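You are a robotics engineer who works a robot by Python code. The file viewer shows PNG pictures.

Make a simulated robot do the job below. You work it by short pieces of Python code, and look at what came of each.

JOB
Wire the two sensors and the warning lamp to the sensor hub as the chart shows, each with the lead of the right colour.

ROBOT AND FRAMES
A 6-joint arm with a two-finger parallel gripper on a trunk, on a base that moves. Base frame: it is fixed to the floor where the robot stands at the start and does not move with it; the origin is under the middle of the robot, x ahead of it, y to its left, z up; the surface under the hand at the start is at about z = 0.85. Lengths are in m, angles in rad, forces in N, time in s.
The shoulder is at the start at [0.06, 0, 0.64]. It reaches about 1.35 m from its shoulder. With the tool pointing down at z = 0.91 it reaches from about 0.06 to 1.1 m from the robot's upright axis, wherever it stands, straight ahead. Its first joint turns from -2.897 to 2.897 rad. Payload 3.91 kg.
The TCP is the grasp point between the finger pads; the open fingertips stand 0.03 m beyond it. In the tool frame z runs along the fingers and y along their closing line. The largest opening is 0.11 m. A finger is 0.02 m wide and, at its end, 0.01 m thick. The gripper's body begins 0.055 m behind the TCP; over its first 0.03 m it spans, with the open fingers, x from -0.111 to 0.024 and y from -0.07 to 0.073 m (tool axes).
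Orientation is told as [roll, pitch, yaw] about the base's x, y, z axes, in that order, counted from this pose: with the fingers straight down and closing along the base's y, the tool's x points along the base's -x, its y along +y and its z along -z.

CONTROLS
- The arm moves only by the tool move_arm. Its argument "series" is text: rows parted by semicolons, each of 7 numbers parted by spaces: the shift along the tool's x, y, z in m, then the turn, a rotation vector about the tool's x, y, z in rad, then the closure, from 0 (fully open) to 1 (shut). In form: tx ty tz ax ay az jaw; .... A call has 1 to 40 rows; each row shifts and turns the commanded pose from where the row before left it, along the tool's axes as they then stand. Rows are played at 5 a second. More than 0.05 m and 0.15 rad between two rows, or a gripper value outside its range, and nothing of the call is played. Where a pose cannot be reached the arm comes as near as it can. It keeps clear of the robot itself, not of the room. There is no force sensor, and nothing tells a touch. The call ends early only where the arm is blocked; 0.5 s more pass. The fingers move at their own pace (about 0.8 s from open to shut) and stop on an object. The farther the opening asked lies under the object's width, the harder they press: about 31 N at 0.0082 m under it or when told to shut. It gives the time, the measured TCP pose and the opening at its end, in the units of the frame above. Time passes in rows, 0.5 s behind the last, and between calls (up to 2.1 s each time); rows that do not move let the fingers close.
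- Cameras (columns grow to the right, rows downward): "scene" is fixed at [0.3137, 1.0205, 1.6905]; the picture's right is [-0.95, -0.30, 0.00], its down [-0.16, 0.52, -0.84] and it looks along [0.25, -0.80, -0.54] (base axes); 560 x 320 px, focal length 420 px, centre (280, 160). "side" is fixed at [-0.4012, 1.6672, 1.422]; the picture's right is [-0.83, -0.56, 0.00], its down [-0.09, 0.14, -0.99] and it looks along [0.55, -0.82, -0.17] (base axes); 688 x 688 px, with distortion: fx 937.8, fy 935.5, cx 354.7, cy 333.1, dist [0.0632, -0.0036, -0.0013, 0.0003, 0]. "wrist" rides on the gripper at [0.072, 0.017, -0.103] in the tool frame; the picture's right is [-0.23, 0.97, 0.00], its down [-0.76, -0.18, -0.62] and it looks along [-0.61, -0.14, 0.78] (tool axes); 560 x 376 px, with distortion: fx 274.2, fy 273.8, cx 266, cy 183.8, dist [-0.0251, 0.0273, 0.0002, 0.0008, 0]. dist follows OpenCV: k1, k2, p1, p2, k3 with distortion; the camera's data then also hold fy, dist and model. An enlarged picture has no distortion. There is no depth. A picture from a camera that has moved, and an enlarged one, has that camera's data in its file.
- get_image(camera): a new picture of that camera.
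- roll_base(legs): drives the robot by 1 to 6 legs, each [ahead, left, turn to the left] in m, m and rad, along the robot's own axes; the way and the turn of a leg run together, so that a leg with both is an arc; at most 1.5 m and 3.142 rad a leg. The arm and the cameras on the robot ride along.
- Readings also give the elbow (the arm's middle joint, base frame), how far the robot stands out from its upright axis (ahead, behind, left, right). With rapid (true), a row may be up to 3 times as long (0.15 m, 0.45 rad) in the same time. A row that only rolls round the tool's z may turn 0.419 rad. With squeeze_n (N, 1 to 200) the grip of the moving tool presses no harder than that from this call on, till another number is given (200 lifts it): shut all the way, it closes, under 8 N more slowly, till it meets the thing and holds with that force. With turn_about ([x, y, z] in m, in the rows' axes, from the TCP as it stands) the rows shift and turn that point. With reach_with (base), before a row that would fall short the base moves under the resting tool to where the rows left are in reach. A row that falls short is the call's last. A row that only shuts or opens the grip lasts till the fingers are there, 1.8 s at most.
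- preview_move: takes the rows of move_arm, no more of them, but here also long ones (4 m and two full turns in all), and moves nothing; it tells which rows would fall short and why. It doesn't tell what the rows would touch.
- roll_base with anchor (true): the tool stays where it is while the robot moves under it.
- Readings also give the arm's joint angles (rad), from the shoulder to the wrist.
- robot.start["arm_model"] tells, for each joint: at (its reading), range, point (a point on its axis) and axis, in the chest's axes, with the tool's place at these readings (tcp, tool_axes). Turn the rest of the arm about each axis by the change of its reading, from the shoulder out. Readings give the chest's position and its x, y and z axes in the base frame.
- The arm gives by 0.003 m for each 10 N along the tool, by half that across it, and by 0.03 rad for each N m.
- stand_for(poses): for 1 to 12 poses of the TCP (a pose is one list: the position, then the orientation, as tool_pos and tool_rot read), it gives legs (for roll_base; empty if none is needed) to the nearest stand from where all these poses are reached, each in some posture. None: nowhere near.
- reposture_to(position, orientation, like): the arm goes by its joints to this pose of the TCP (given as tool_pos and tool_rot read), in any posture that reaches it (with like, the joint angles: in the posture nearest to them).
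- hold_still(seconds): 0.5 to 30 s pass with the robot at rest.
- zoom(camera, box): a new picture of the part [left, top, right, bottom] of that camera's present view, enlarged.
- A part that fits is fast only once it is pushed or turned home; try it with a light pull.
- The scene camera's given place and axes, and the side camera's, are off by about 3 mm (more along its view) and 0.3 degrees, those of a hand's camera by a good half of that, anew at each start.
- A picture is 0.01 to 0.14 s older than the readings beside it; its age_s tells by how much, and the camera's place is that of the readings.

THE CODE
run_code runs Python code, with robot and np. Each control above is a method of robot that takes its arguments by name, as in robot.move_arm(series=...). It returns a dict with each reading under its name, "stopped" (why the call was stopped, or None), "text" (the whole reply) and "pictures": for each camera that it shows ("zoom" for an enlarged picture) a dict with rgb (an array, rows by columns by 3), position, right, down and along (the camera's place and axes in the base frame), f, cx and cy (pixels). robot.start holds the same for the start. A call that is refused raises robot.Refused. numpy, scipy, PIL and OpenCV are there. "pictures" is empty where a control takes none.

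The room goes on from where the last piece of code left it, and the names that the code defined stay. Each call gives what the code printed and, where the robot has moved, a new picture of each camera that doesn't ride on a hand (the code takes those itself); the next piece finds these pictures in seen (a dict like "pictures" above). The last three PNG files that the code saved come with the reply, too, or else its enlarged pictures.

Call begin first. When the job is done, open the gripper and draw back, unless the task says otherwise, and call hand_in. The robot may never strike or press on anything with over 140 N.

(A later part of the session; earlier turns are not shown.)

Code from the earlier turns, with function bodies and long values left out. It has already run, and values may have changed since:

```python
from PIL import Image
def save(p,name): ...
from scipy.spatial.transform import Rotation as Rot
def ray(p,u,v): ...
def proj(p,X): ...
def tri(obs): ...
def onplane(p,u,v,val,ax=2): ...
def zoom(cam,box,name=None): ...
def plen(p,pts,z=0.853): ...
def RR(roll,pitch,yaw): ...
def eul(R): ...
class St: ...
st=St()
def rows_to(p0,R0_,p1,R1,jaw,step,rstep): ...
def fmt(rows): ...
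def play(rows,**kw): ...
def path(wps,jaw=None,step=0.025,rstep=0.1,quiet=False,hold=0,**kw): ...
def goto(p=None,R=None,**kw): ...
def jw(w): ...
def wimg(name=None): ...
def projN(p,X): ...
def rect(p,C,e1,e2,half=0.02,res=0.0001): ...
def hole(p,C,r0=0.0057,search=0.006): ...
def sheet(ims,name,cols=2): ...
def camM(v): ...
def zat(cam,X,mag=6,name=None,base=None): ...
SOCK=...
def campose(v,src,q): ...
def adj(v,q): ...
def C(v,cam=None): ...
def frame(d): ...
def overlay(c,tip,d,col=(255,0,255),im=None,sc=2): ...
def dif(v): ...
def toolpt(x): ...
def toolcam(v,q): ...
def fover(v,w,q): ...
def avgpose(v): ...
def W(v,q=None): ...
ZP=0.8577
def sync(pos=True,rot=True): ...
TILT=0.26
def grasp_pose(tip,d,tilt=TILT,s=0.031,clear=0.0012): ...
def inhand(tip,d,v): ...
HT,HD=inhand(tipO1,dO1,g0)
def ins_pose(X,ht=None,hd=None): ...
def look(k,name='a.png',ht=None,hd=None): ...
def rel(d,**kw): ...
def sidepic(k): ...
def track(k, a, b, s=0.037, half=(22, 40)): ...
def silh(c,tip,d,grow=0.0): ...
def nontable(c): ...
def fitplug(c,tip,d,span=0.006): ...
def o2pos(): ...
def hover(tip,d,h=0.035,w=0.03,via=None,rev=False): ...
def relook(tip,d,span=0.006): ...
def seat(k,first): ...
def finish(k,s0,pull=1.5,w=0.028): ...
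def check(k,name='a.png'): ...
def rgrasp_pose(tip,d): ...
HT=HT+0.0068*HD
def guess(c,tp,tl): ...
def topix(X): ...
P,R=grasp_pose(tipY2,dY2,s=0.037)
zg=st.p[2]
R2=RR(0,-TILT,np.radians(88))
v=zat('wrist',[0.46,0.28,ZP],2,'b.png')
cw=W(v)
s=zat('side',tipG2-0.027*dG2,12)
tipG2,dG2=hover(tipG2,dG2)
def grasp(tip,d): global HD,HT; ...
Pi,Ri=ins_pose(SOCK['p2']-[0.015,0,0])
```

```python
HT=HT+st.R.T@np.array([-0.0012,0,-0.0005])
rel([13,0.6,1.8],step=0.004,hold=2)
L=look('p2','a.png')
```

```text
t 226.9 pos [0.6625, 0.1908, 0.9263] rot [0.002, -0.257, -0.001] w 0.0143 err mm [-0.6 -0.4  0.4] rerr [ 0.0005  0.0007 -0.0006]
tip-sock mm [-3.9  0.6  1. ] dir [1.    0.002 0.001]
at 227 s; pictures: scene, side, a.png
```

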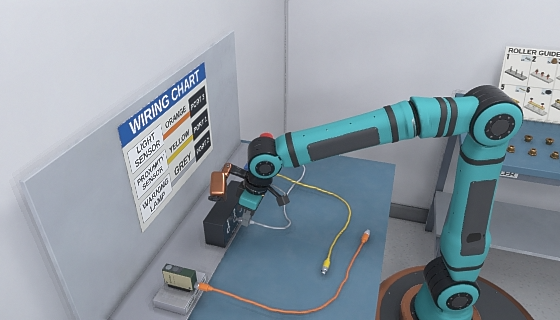

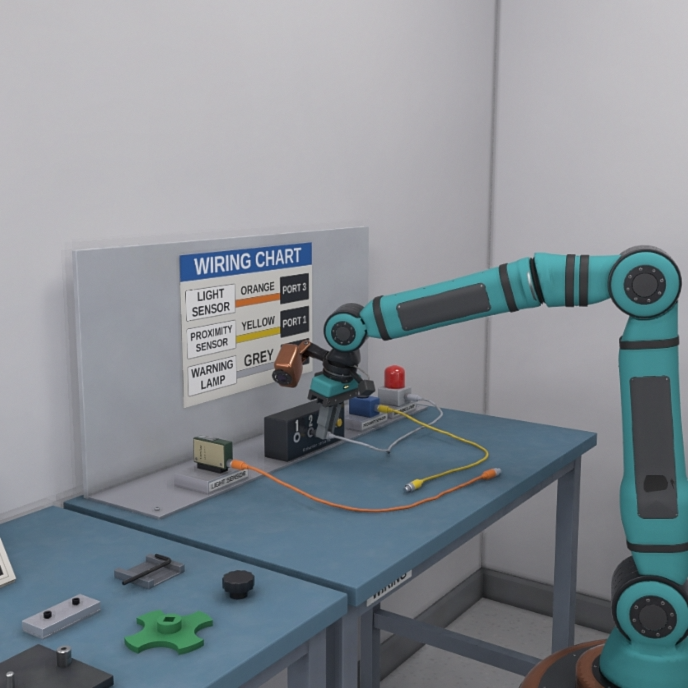

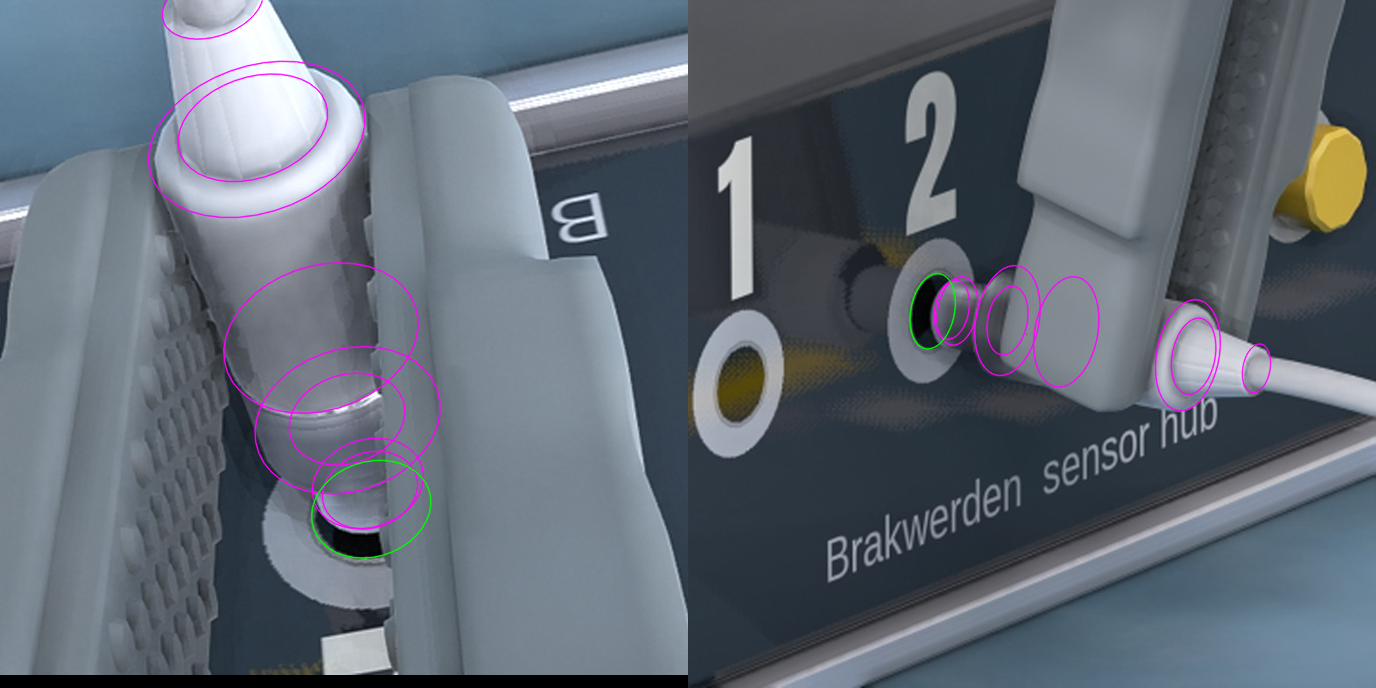

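```python
rel([2,-0.4,-0.5],step=0.002,hold=1)
rel([6,0,0],step=0.002,hold=1)
L=look('p2','a.png')
```

```text
t 227.7 pos [0.6659, 0.1906, 0.925] rot [0.002, -0.257, -0.001] w 0.0143 err mm [ 0.8 -0.2 -0.4] rerr [ 0.0005  0.0007 -0.0006]
t 228.8 pos [0.669, 0.1901, 0.926] rot [0.002, -0.256, -0.001] w 0.0143 err mm [-2.1 -0.7  0.6] rerr [ 0.0005  0.0017 -0.0006]
tip-sock mm [ 3.  -0.4 -0.7] dir [ 1.     0.002 -0.001]
at 229 s; pictures: scene, side, a.png
```

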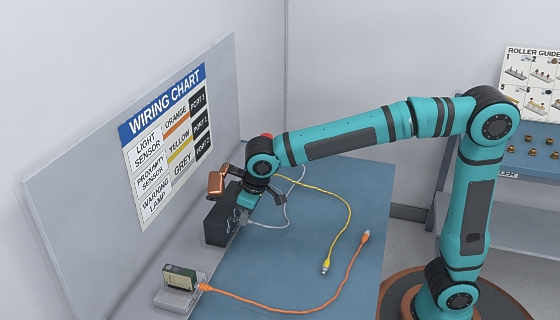

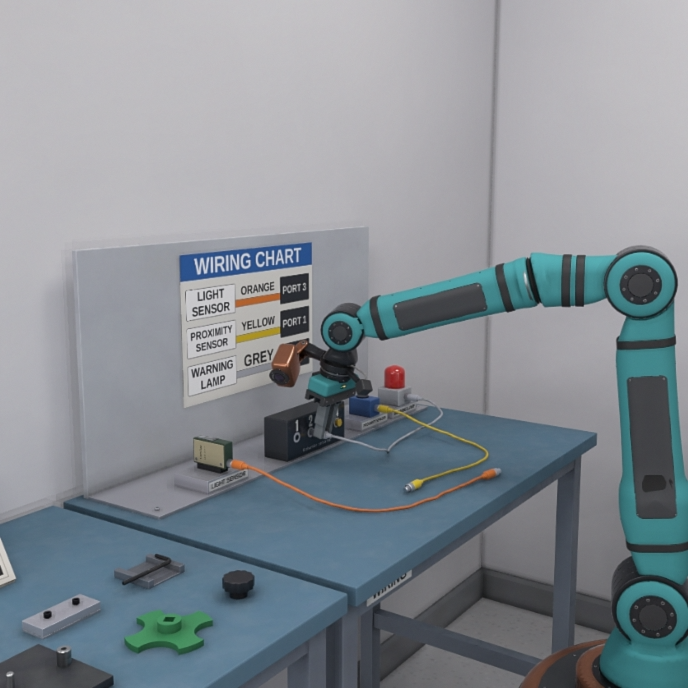

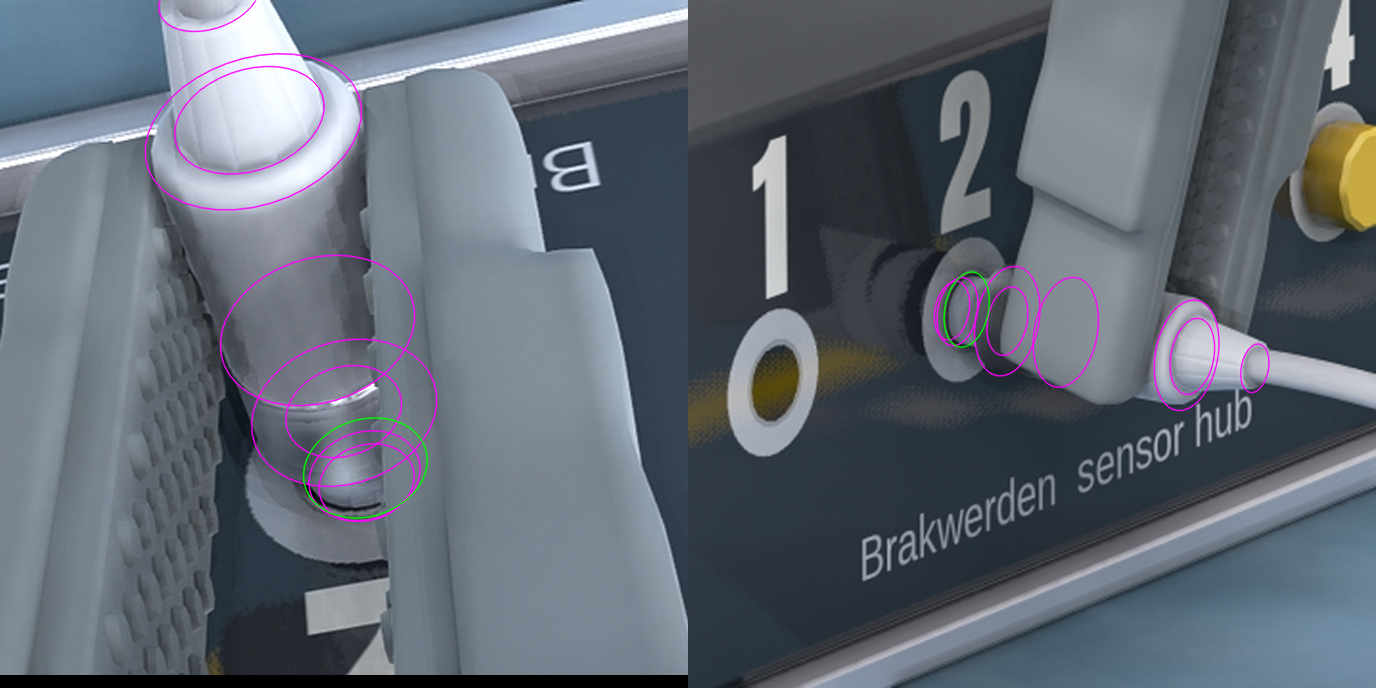

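```python
s0=seat('p2',6.0)
L=look('p2','a.png')
```

```text
t 230.1 pos [0.6739, 0.191, 0.9253] rot [0.001, -0.252, 0.0] w 0.0143 err mm [-3.2  0.2 -0.1] rerr [-0.0004  0.0057  0.0001]
t 230.9 pos [0.676, 0.1895, 0.9267] rot [0.001, -0.25, 0.0] w 0.0143 err mm [-3.1 -1.3  1.3] rerr [-0.0004  0.0077  0.0001]
  push 2 plug moved x,z [1.14 0.04]
t 231.6 pos [0.6761, 0.1895, 0.9267] rot [0.003, -0.247, 0.0] w 0.0143 err mm [-4.5 -1.3  1.3] rerr [0.0015 0.0107 0.0006]
  push 1.5 plug moved x,z [1.21 0.12]
t 232.3 pos [0.6762, 0.1895, 0.9268] rot [0.0, -0.243, 0.0] w 0.0143 err mm [-5.9 -1.3  1.4] rerr [-0.0014  0.0147 -0.0001]
  push 1.5 plug moved x,z [1.22 0.18]
t 233.2 pos [0.676, 0.1895, 0.9266] rot [0.0, -0.252, -0.002] w 0.0143 err mm [-2.1 -1.3  1.2] rerr [-0.0014  0.0057 -0.0021]
  back -4 plug moved x,z [ 1.23 -0.12]
t 233.7 pos [0.6759, 0.1895, 0.9265] rot [0.002, -0.256, -0.001] w 0.0143 err mm [-0.7 -1.3  1.1] rerr [ 0.0005  0.0017 -0.0006]
  back -1.5 plug moved x,z [ 1.23 -0.3 ]
tip-sock mm [ 9.2 -0.3  0.3] dir [ 1.     0.003 -0.001]
at 234 s; pictures: scene, side, a.png
```

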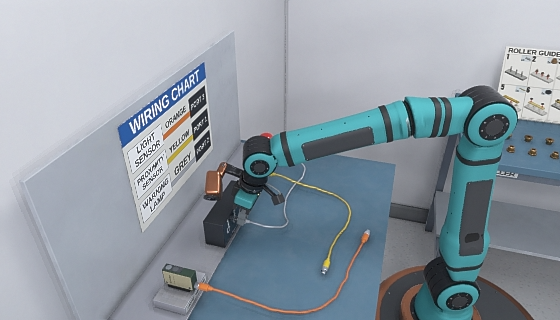

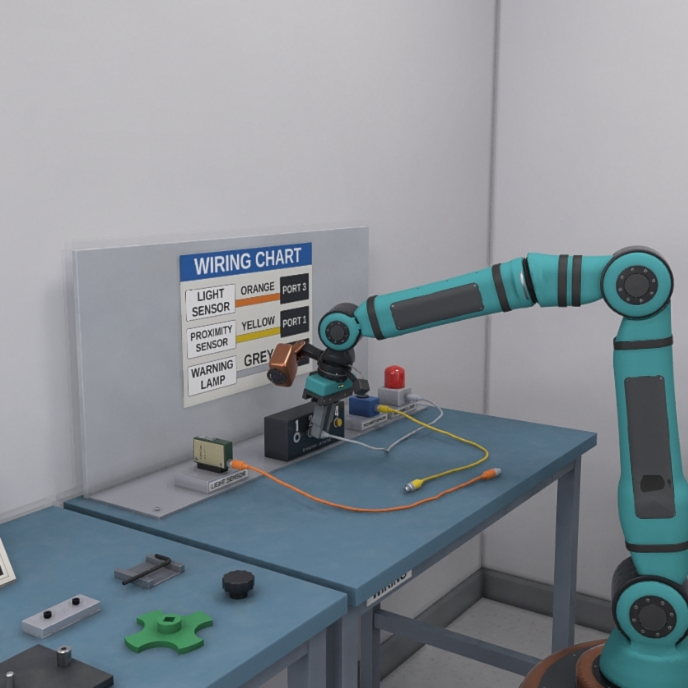

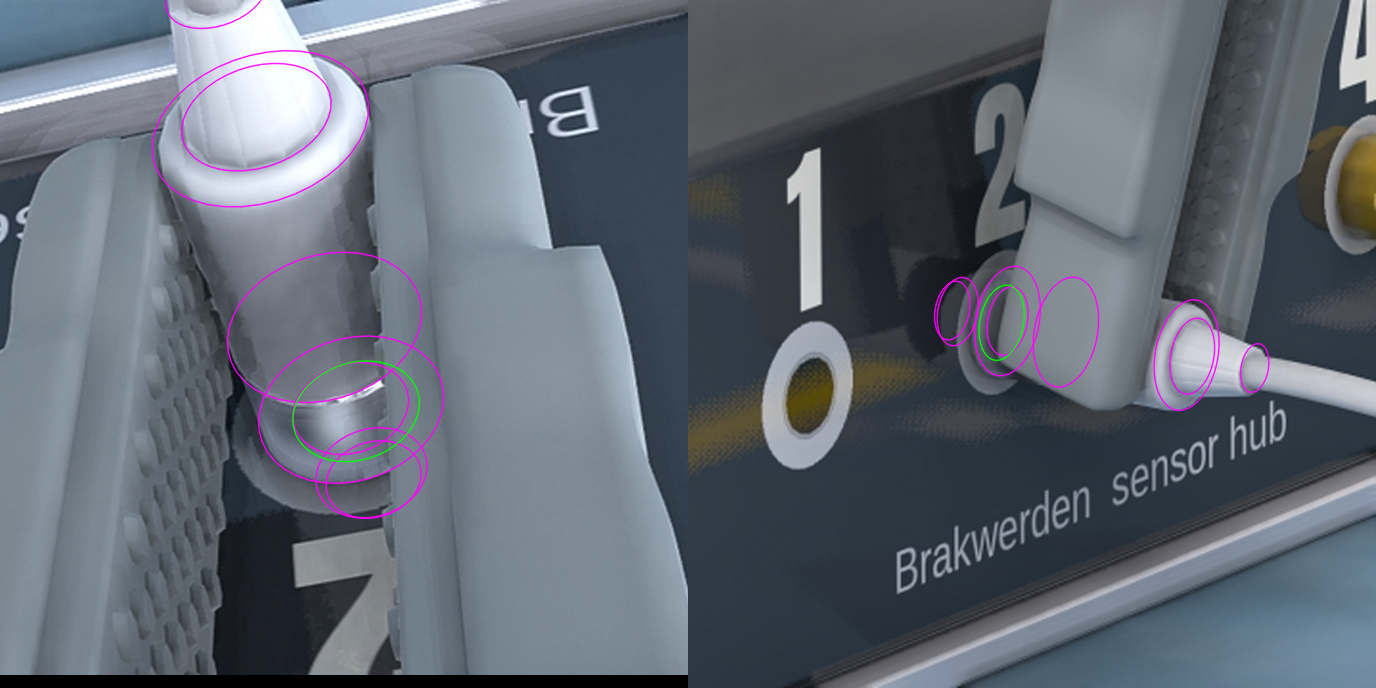

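```python
finish('p2',s0,pull=1.2)
path([([0.58,0.2,1.0],None),([0.43,0.23,0.96],RR(0,-TILT,1.45))],jaw=jw(0.06),hold=2,step=0.03,rstep=0.12); sync()
v=zat('wrist',[0.425,0.25,ZP],2,'b.png')
```

```text
t 234.4 pos [0.6757, 0.1895, 0.9262] rot [0.0, -0.263, 0.0] w 0.0143 err mm [ 0.3 -1.3  0.8] rerr [-0.0014 -0.0053 -0.0001]
  pull: plug moved x,z [ 1.22 -0.67]
t 235.1 pos [0.676, 0.1896, 0.9265] rot [0.0, -0.251, 0.001] w 0.0143 err mm [-3.1 -1.2  1.1] rerr [-0.0014  0.0067  0.0009]
  push: plug moved x,z [ 1.27 -0.2 ]
t 238.2 pos [0.6665, 0.1894, 0.9852] rot [0.0, -0.251, 0.001] w 0.0283 err mm [-0.6 -1.4 -0.2] rerr [-0.0014  0.0067  0.0009]
  free: plug moved x,z [ 1.27 -0.15]
t 241.9 pos [0.4292, 0.2313, 0.9601] rot [-0.001, -0.26, 1.446] w 0.0603 err mm [-0.8  1.3  0.1] rerr [-0.0001 -0.001  -0.0043]
at 242 s; pictures: scene, side, a.png, b.png
```

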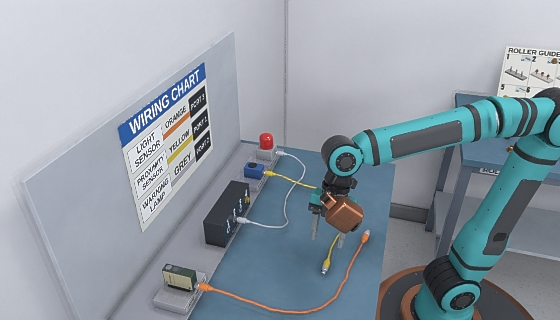

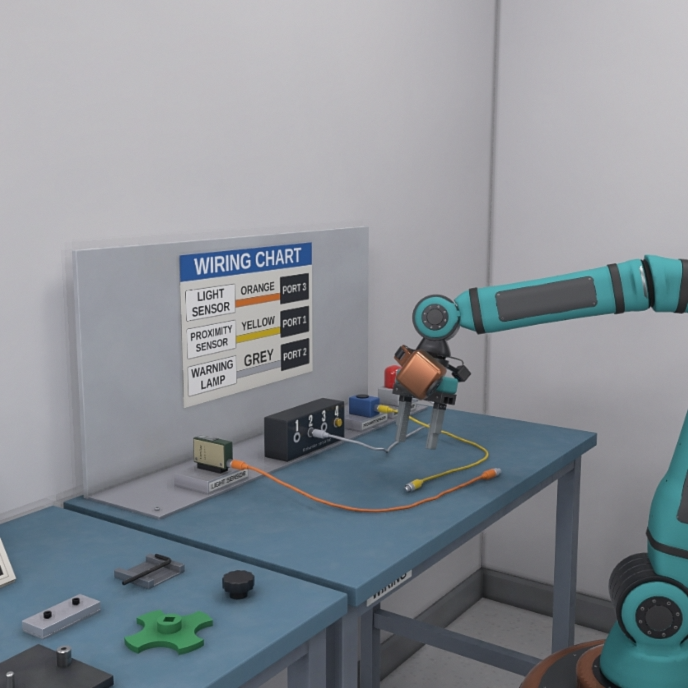

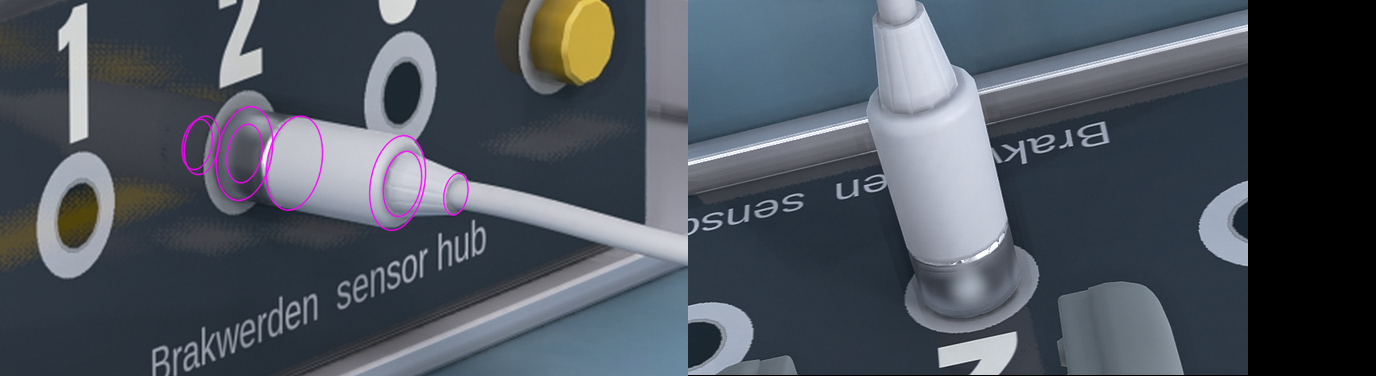

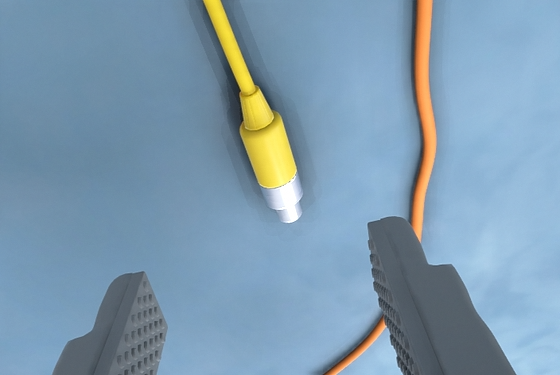

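```python
cw=W(v); tipY2,dY2=guess(cw,(291,215),(249,92)); print(tipY2)
s=zat('side',tipY2-0.027*dY2,12); Image.fromarray(overlay(C(s),tipY2,dY2,sc=1)[150:540]).save('b.png')
tipY2,dY2=hover(tipY2,dY2)
```

```text
len 0.05364112228505292
[0.42711405 0.2774586  0.8577    ]
t 242.9 pos [0.4255, 0.241, 0.9178] rot [-0.001, -0.257, 1.532] w 0.03 err mm [-0.1  1.1  0.3] rerr [-0.003  -0.0008  0.0001]
plug [0.4258 0.2731 0.8577] 88.9 0.89
at 243 s; pictures: scene, side, b.png, a.png
```

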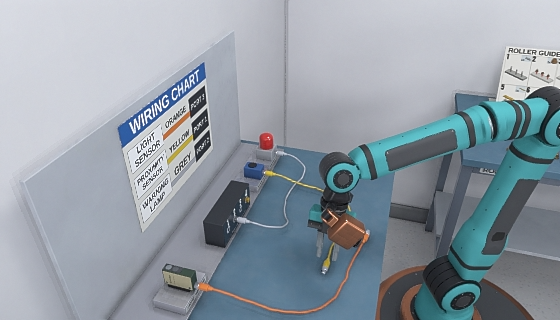

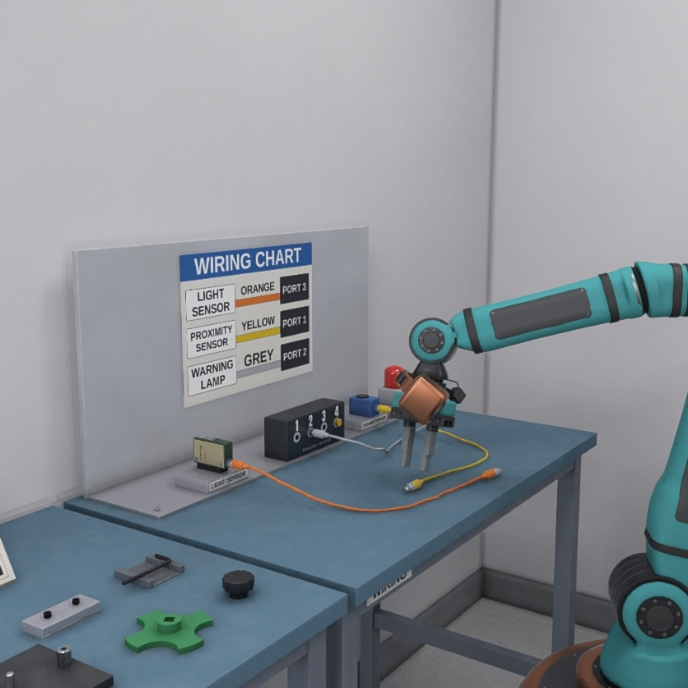

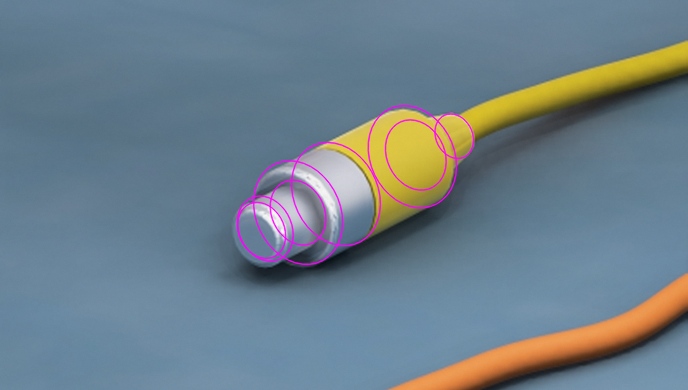

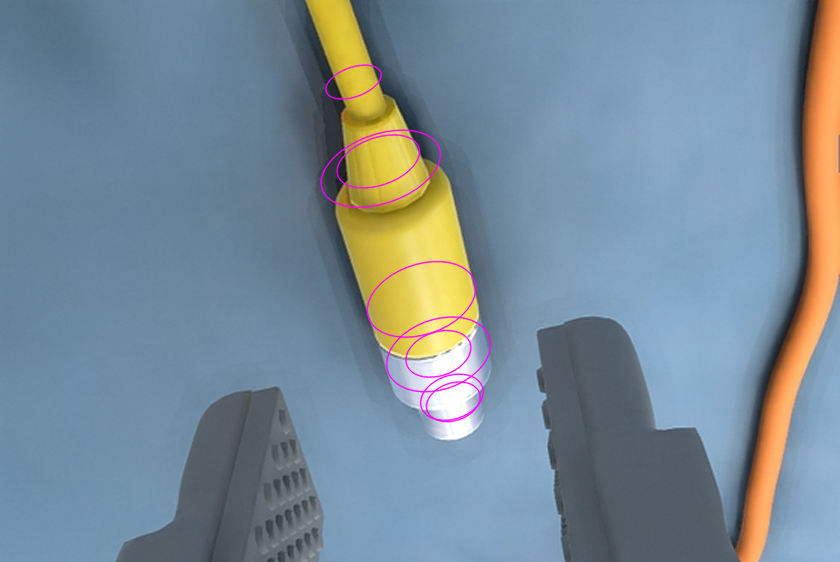

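```python
def nontable(c):
    im=c['rgb'].astype(np.float32); ratio=(im[...,0]+4)/(im[...,2]+4); med=np.median(ratio)
    return np.clip((ratio-med-0.06)/0.08,0,1)*np.clip((im[...,0]-0.8*np.median(im[...,0]))/15,0,1)
tipY2,dY2=guess(cw,(291,215),(249,92))
t_,d_=relook(tipY2,dY2,0.002)
if np.linalg.norm(t_-tipY2)<0.002: tipY2,dY2=t_,d_
grasp(tipY2,dY2)
Pi,Ri=ins_pose(SOCK['p1']-[0.015,0,0])
path([(st.p+[0.005,0.005,0.05],None),([0.50,0.26,0.95],RR(0,-TILT,0.9)),([0.58,0.25,0.945],RR(0,-TILT,0.3)),(Pi+[-0.012,0,0.005],Ri)],step=0.015,rstep=0.08,hold=1); sync()
goto(Pi,Ri,step=0.006,hold=2); sync()
L=look('p1','b.png')
```

```text
len 0.05364112228505292
plug [0.4267 0.277  0.8577] 87.3 0.86
t 244.5 pos [0.4266, 0.2386, 0.8829] rot [0.002, -0.26, 1.523] w 0.03 err mm [ 1.7 -0.8  0.4] rerr [ 0.0001  0.0019 -0.0001]
refit [-0.1 -0.8  0. ] 0.8221765
t 245.9 pos [0.4263, 0.2385, 0.8828] rot [-0.004, -0.26, 1.525] w 0.0141 err mm [ 0.3 -0.4 -0.5] rerr [ 0.0009 -0.0073  0.0009]
before close [-0.0294  0.0011  0.0343] [-0.967  0.004  0.256]
t 251.5 pos [0.6382, 0.2382, 0.9316] rot [-0.003, -0.271, 0.0] w 0.0141 err mm [-1.4  1.4  1.4] rerr [-0.0029 -0.0122  0.0012]
t 252.6 pos [0.6528, 0.2365, 0.9231] rot [-0.004, -0.25, 0.001] w 0.0141 err mm [ 1.2 -0.3 -2.1] rerr [-0.0039  0.0088  0.002 ]
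tip-sock mm [-14.5   0.3  -2.1] dir [ 1.     0.002 -0.008]
at 253 s; pictures: scene, side, a.png, b.png
```

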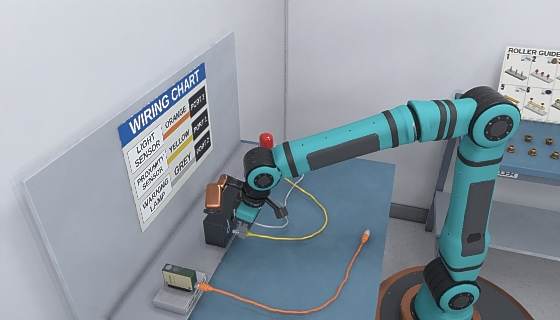

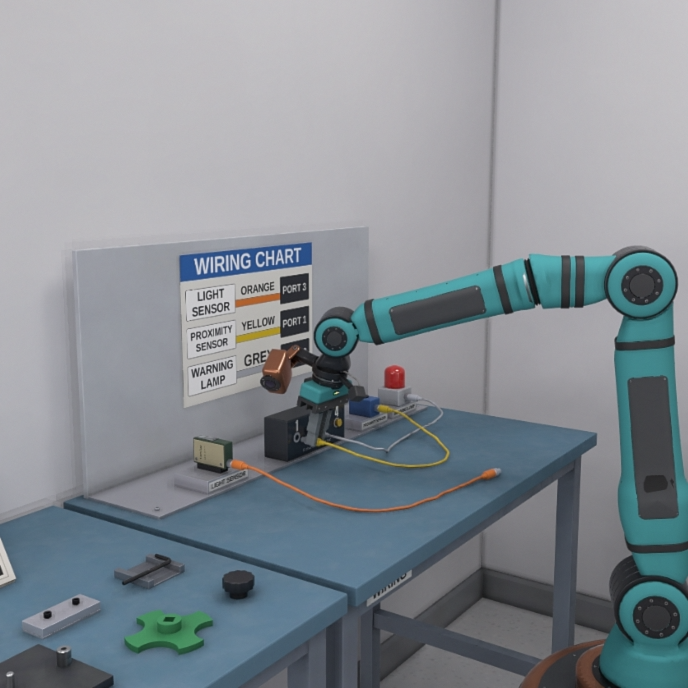

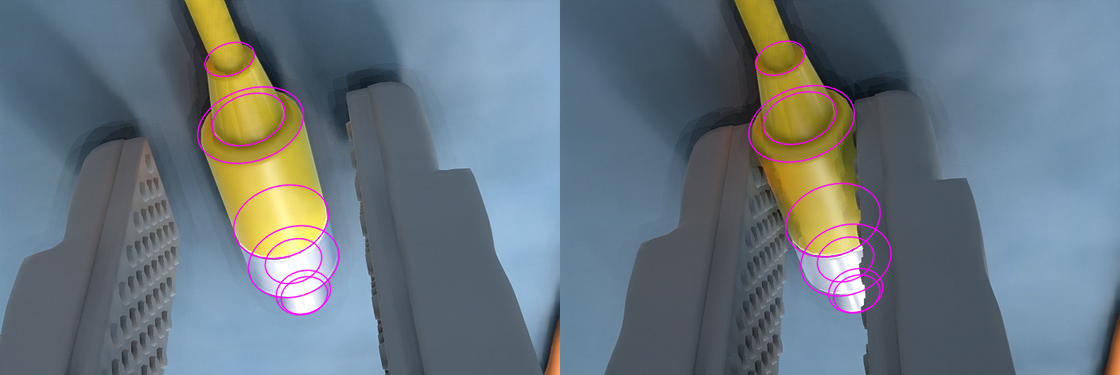

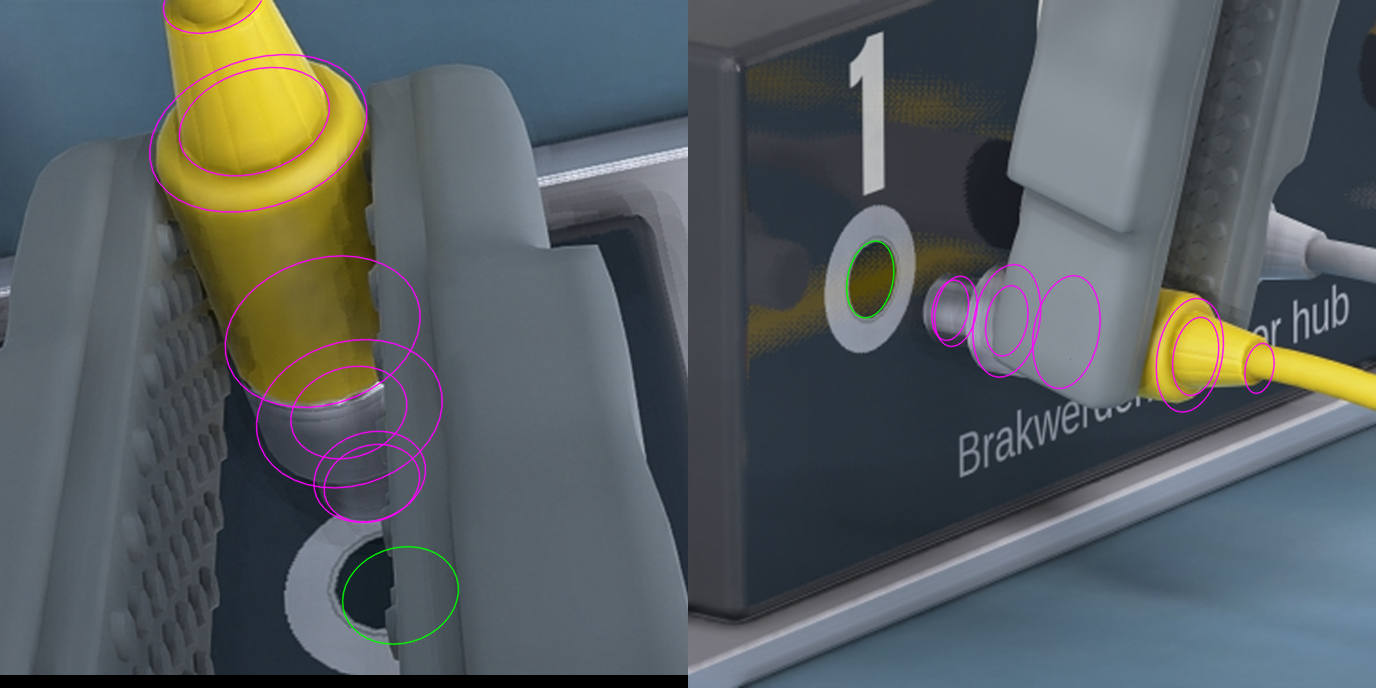

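```python
def turn_tip(rv,d=(0,0,0),**kw):
    G=Rot.from_rotvec(rv).as_matrix(); tip=st.p+st.R@HT; R=G@st.R
    return goto(tip+np.array(d)/1000-R@HT,R,**kw)
turn_tip([0,-0.01,0],(9,-0.4,1.6),step=0.004,hold=2)
L=look('p1','a.png')
```

```text
t 253.7 pos [0.6604, 0.2372, 0.9256] rot [-0.001, -0.265, 0.001] w 0.0141 err mm [-0.7  0.5  0.9] rerr [ 0.0029 -0.0044  0.0004]
tip-sock mm [-6.   0.1  1.3] dir [1.    0.002 0.007]
at 254 s; pictures: scene, side, a.png
```

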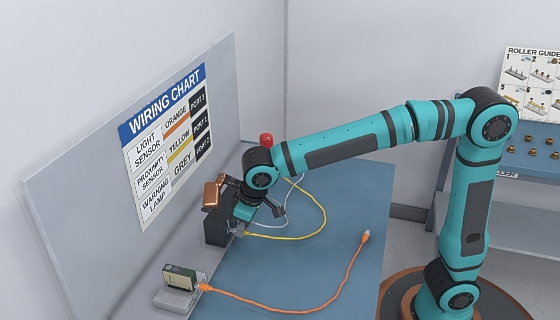

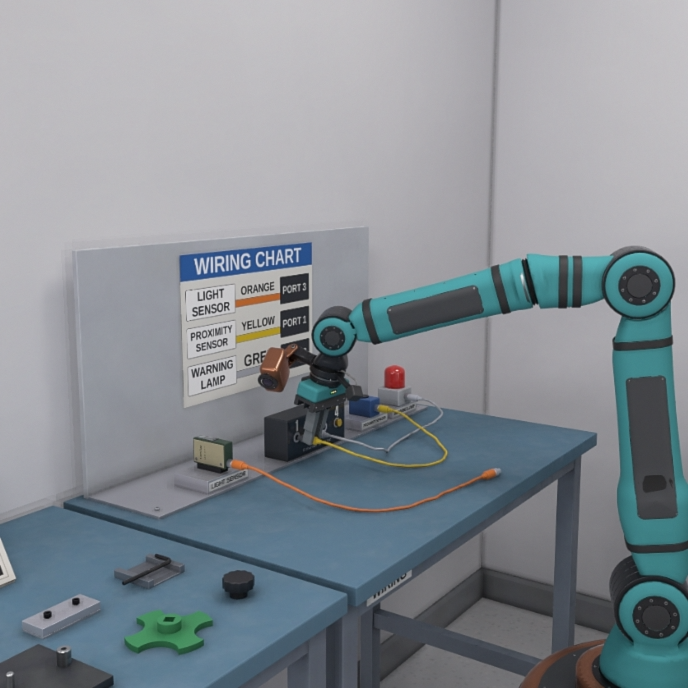

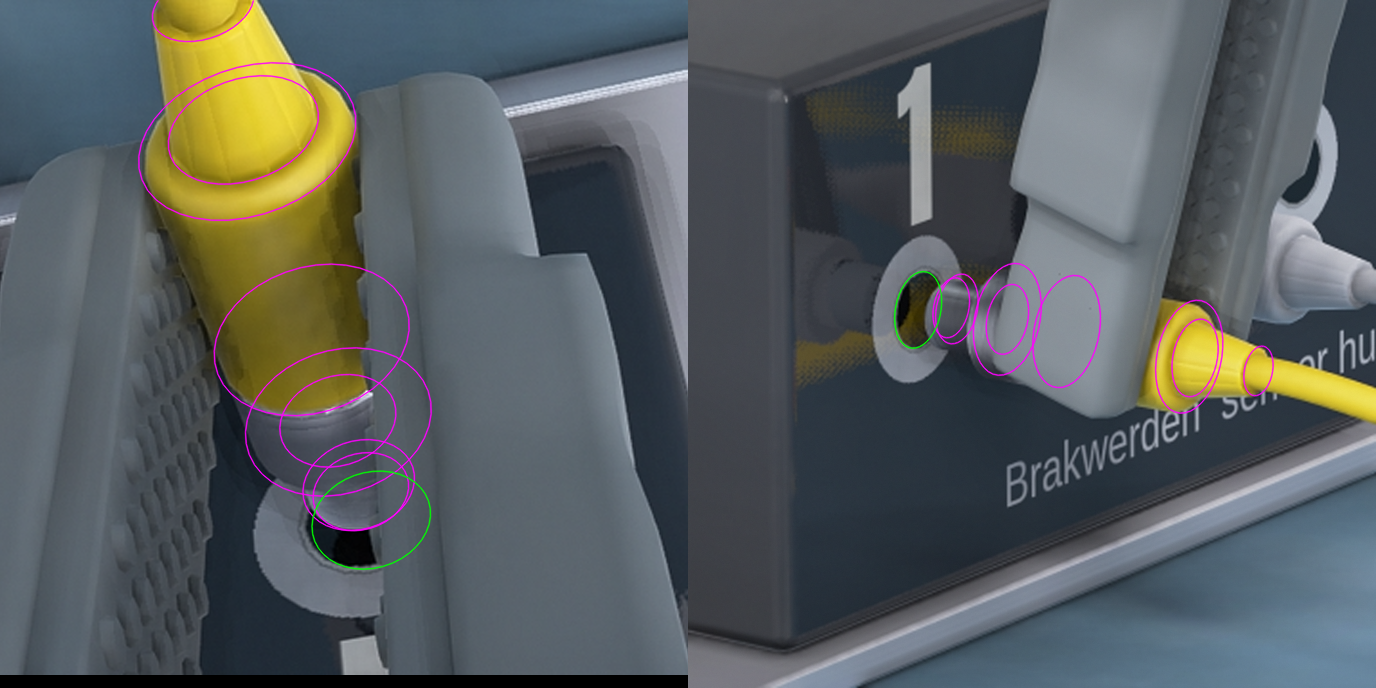

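```python
rel([3.3,-0.2,-0.4],step=0.002,hold=1)
rel([6,0,0],step=0.002,hold=1)
L=look('p1','a.png')
```

```text
t 254.7 pos [0.6642, 0.2364, 0.9267] rot [-0.001, -0.265, 0.001] w 0.0141 err mm [-0.2 -0.1  2.4] rerr [ 0.0029 -0.0044  0.0004]
t 255.9 pos [0.6692, 0.2354, 0.9254] rot [-0.003, -0.261, -0.002] w 0.0141 err mm [-1.2 -1.1  1.1] rerr [ 0.001  -0.0004 -0.0031]
tip-sock mm [ 2.3 -0.6  0.7] dir [ 1.    -0.     0.002]
at 256 s; pictures: scene, side, a.png
```

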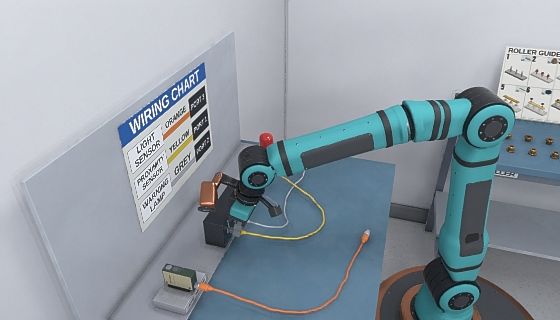

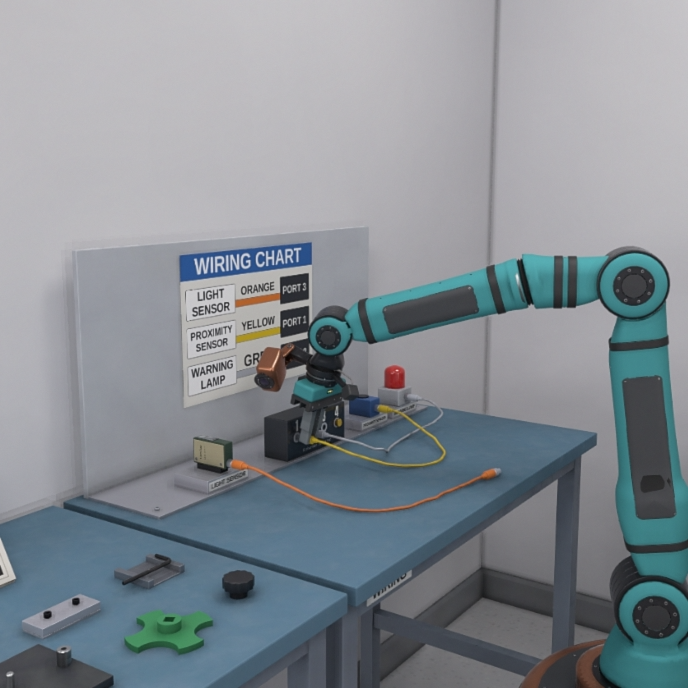

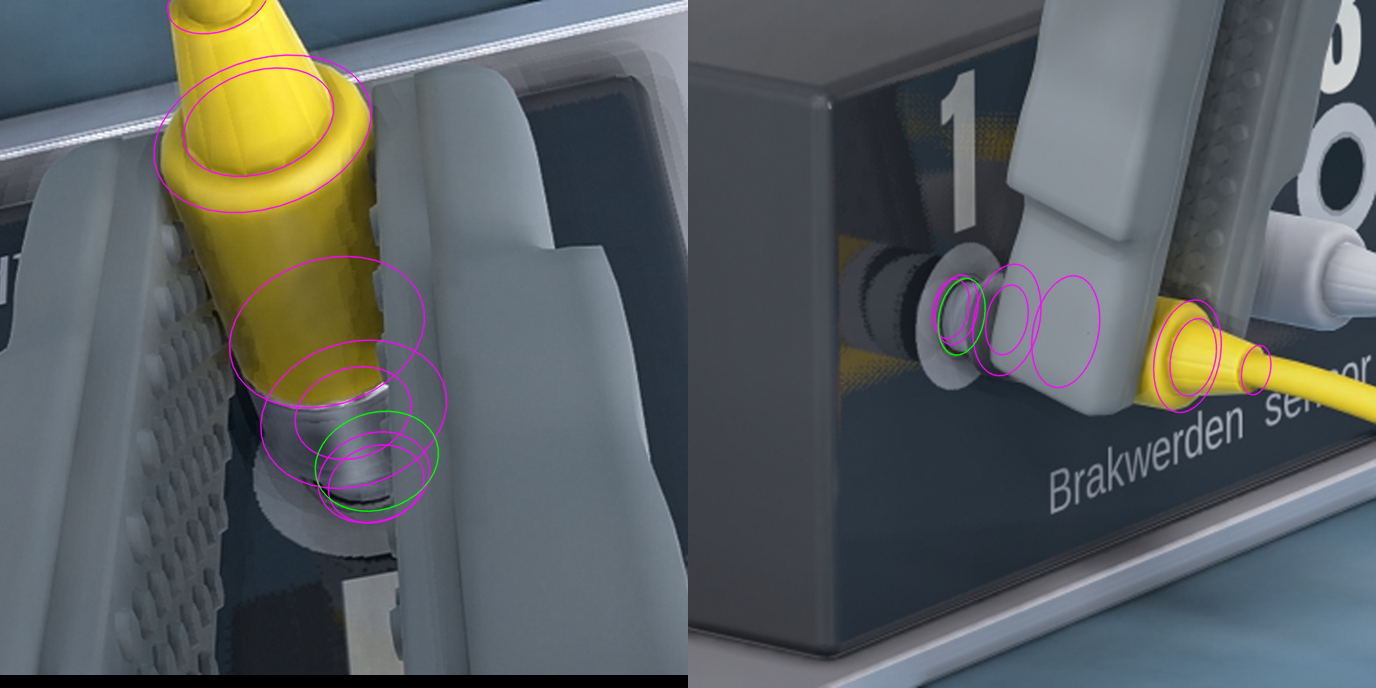

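```python
s0=seat('p1',5.8)
L=look('p1','a.png')
```

```text
t 256.8 pos [0.6739, 0.2369, 0.9257] rot [-0.002, -0.257, -0.002] w 0.0141 err mm [-2.3  0.4  1.4] rerr [ 0.0019  0.0036 -0.0028]
t 257.7 pos [0.6757, 0.2357, 0.9255] rot [-0.001, -0.257, -0.001] w 0.0141 err mm [-2.5 -0.8  1.2] rerr [ 0.0029  0.0036 -0.0016]
  push 2 plug moved x,z [ 1.66 -0.01]
t 258.4 pos [0.6762, 0.2357, 0.9256] rot [-0.002, -0.255, 0.0] w 0.0141 err mm [-3.5 -0.8  1.3] rerr [ 0.0019  0.0056 -0.0009]
  push 1.5 plug moved x,z [2.16 0.08]
t 259.1 pos [0.6758, 0.2369, 0.9262] rot [-0.003, -0.252, -0.001] w 0.0141 err mm [-5.4  0.4  1.9] rerr [ 0.001   0.0086 -0.0021]
  push 1.5 plug moved x,z [2.11 0.22]
t 260.0 pos [0.6756, 0.2368, 0.9259] rot [0.001, -0.261, 0.0] w 0.0141 err mm [-1.6  0.3  1.6] rerr [ 0.0048 -0.0004 -0.0001]
  back -4 plug moved x,z [ 2.15 -0.18]
t 260.6 pos [0.6755, 0.2369, 0.9257] rot [0.001, -0.265, 0.0] w 0.0141 err mm [-0.2  0.4  1.4] rerr [ 0.0048 -0.0044 -0.0001]
  back -1.5 plug moved x,z [ 2.22 -0.41]
tip-sock mm [9.1 0.  0.7] dir [1.    0.001 0.007]
at 261 s; pictures: scene, side, a.png
```

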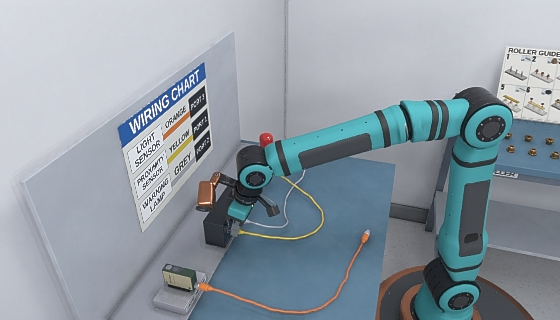

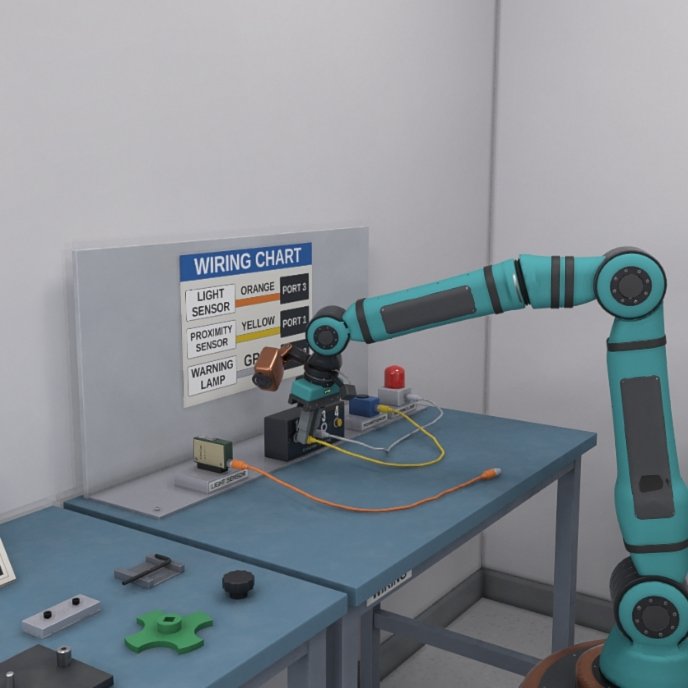

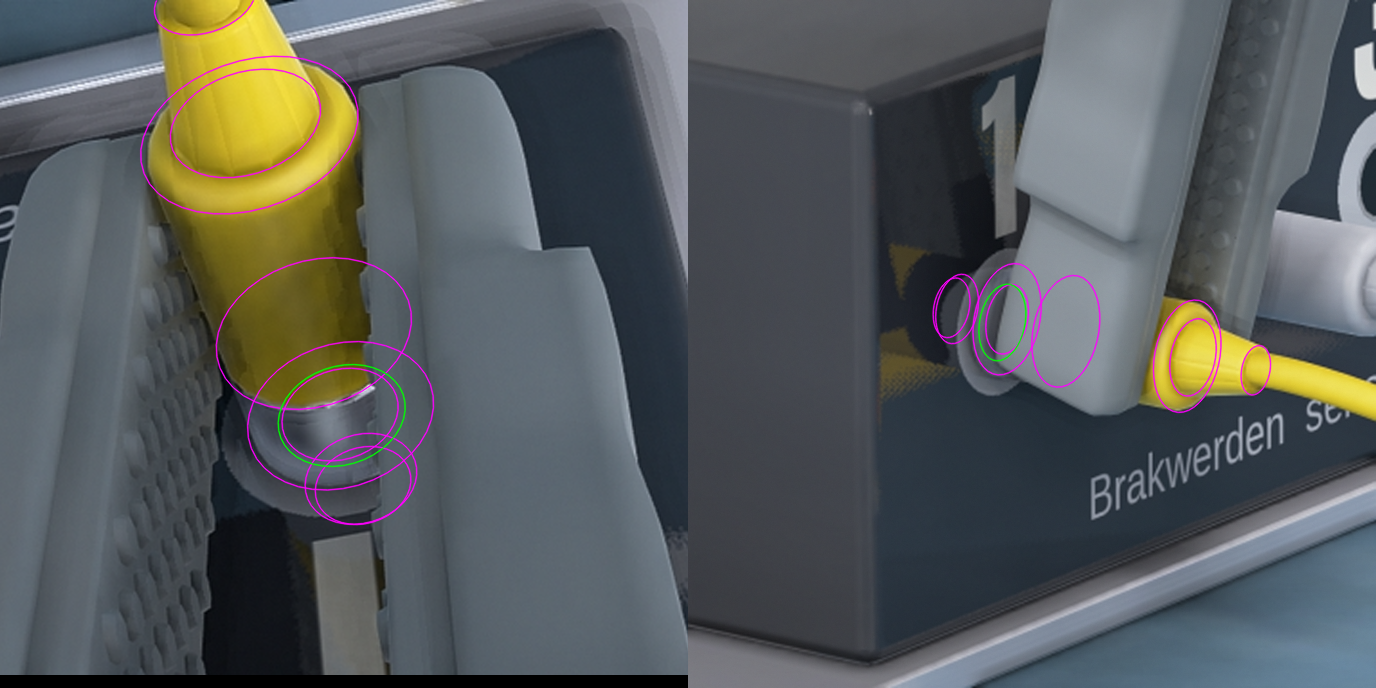

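```python
finish('p1',s0,pull=1.0)
print('O2',o2pos())
path([([0.56,0.2,1.0],None),([0.40,0.14,0.99],RR(0,-TILT,-1.2)),([0.343,0.125,0.96],RR(0,-TILT,-1.75))],jaw=jw(0.06),hold=2,step=0.03,rstep=0.12); sync()
v=zat('wrist',[0.34,0.108,ZP],2,'b.png')
```

```text
t 261.3 pos [0.6744, 0.2363, 0.9258] rot [0.0, -0.271, 0.0] w 0.0141 err mm [-0.3 -0.2  1.5] rerr [ 0.0039 -0.0104 -0.0003]
  pull: plug moved x,z [ 2.21 -0.58]
t 262.0 pos [0.6746, 0.2363, 0.9261] rot [0.0, -0.263, -0.001] w 0.0141 err mm [-3.6 -0.2  1.8] rerr [ 0.0039 -0.0024 -0.0013]
  push: plug moved x,z [ 2.2  -0.24]
t 265.3 pos [0.6655, 0.2373, 0.9847] rot [0.0, -0.265, -0.001] w 0.0279 err mm [-0.7  0.8  0.4] rerr [ 0.0039 -0.0044 -0.0013]
  free: plug moved x,z [ 2.31 -0.57]
O2 [0.3416 0.1145 0.8577]
t 270.4 pos [0.3434, 0.1246, 0.9598] rot [-0.001, -0.261, -1.749] w 0.0602 err mm [ 0.4 -0.4 -0.2] rerr [-0.0008  0.0011  0.0007]
at 270 s; pictures: scene, side, a.png, b.png
```

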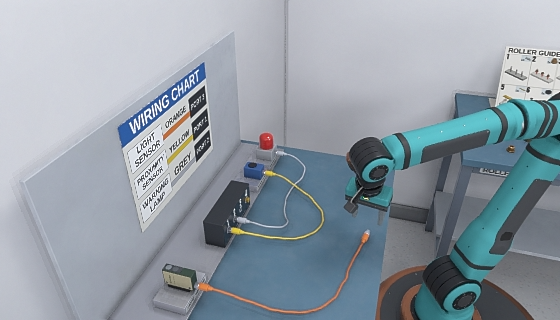

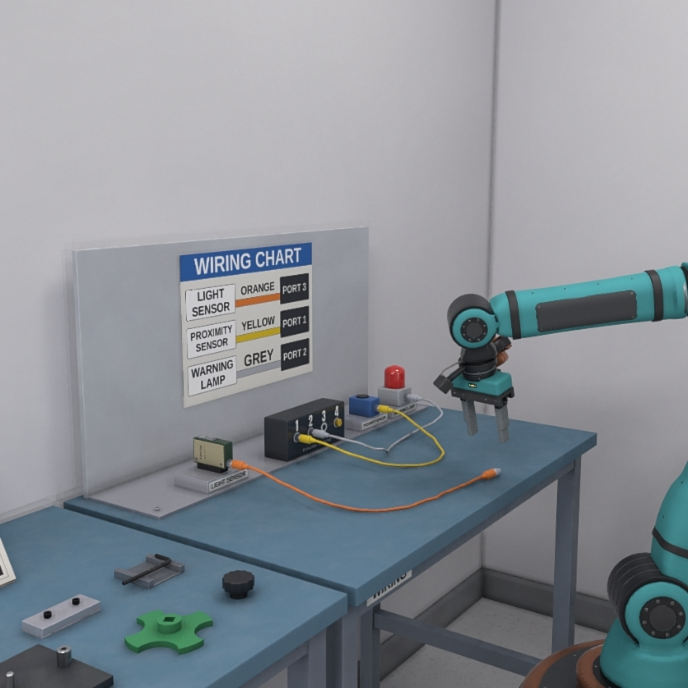

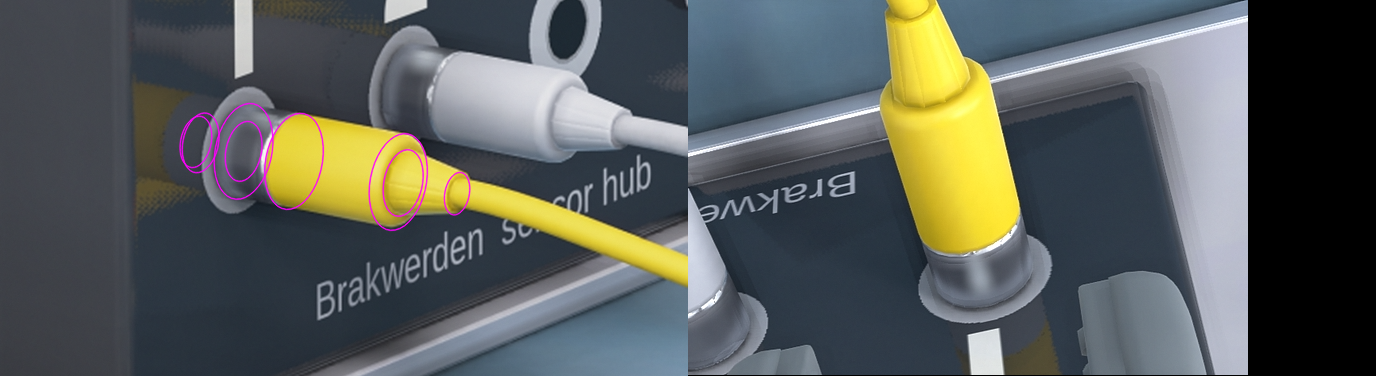

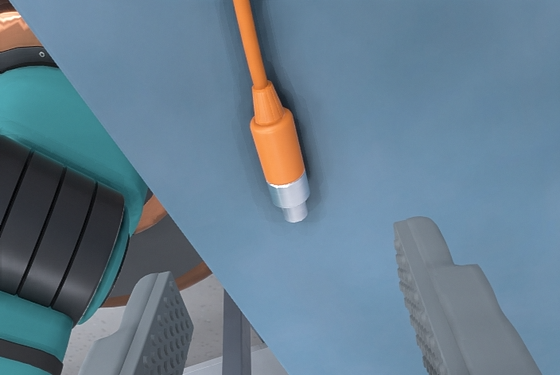

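```python
cw=W(v); tipO2,dO2=guess(cw,(296,214),(262,86)); print(tipO2,np.degrees(np.arctan2(dO2[1],dO2[0])))
s=zat('side',tipO2-0.027*dO2,12); Image.fromarray(overlay(C(s),tipO2,dO2,sc=1)[150:540]).save('b.png')
t_,d_=hover(tipO2,dO2)
```

```text
len 0.053531766270131585
[0.33641778 0.08153904 0.8577    ] -100.11338258825508
t 271.4 pos [0.342, 0.12, 0.9181] rot [-0.001, -0.261, -1.749] w 0.0305 err mm [-1.   1.5  0.6] rerr [-0.0008  0.0011 -0.0019]
plug [0.3355 0.0811 0.8577] -100.4 0.87
at 271 s; pictures: scene, side, b.png, a.png
```

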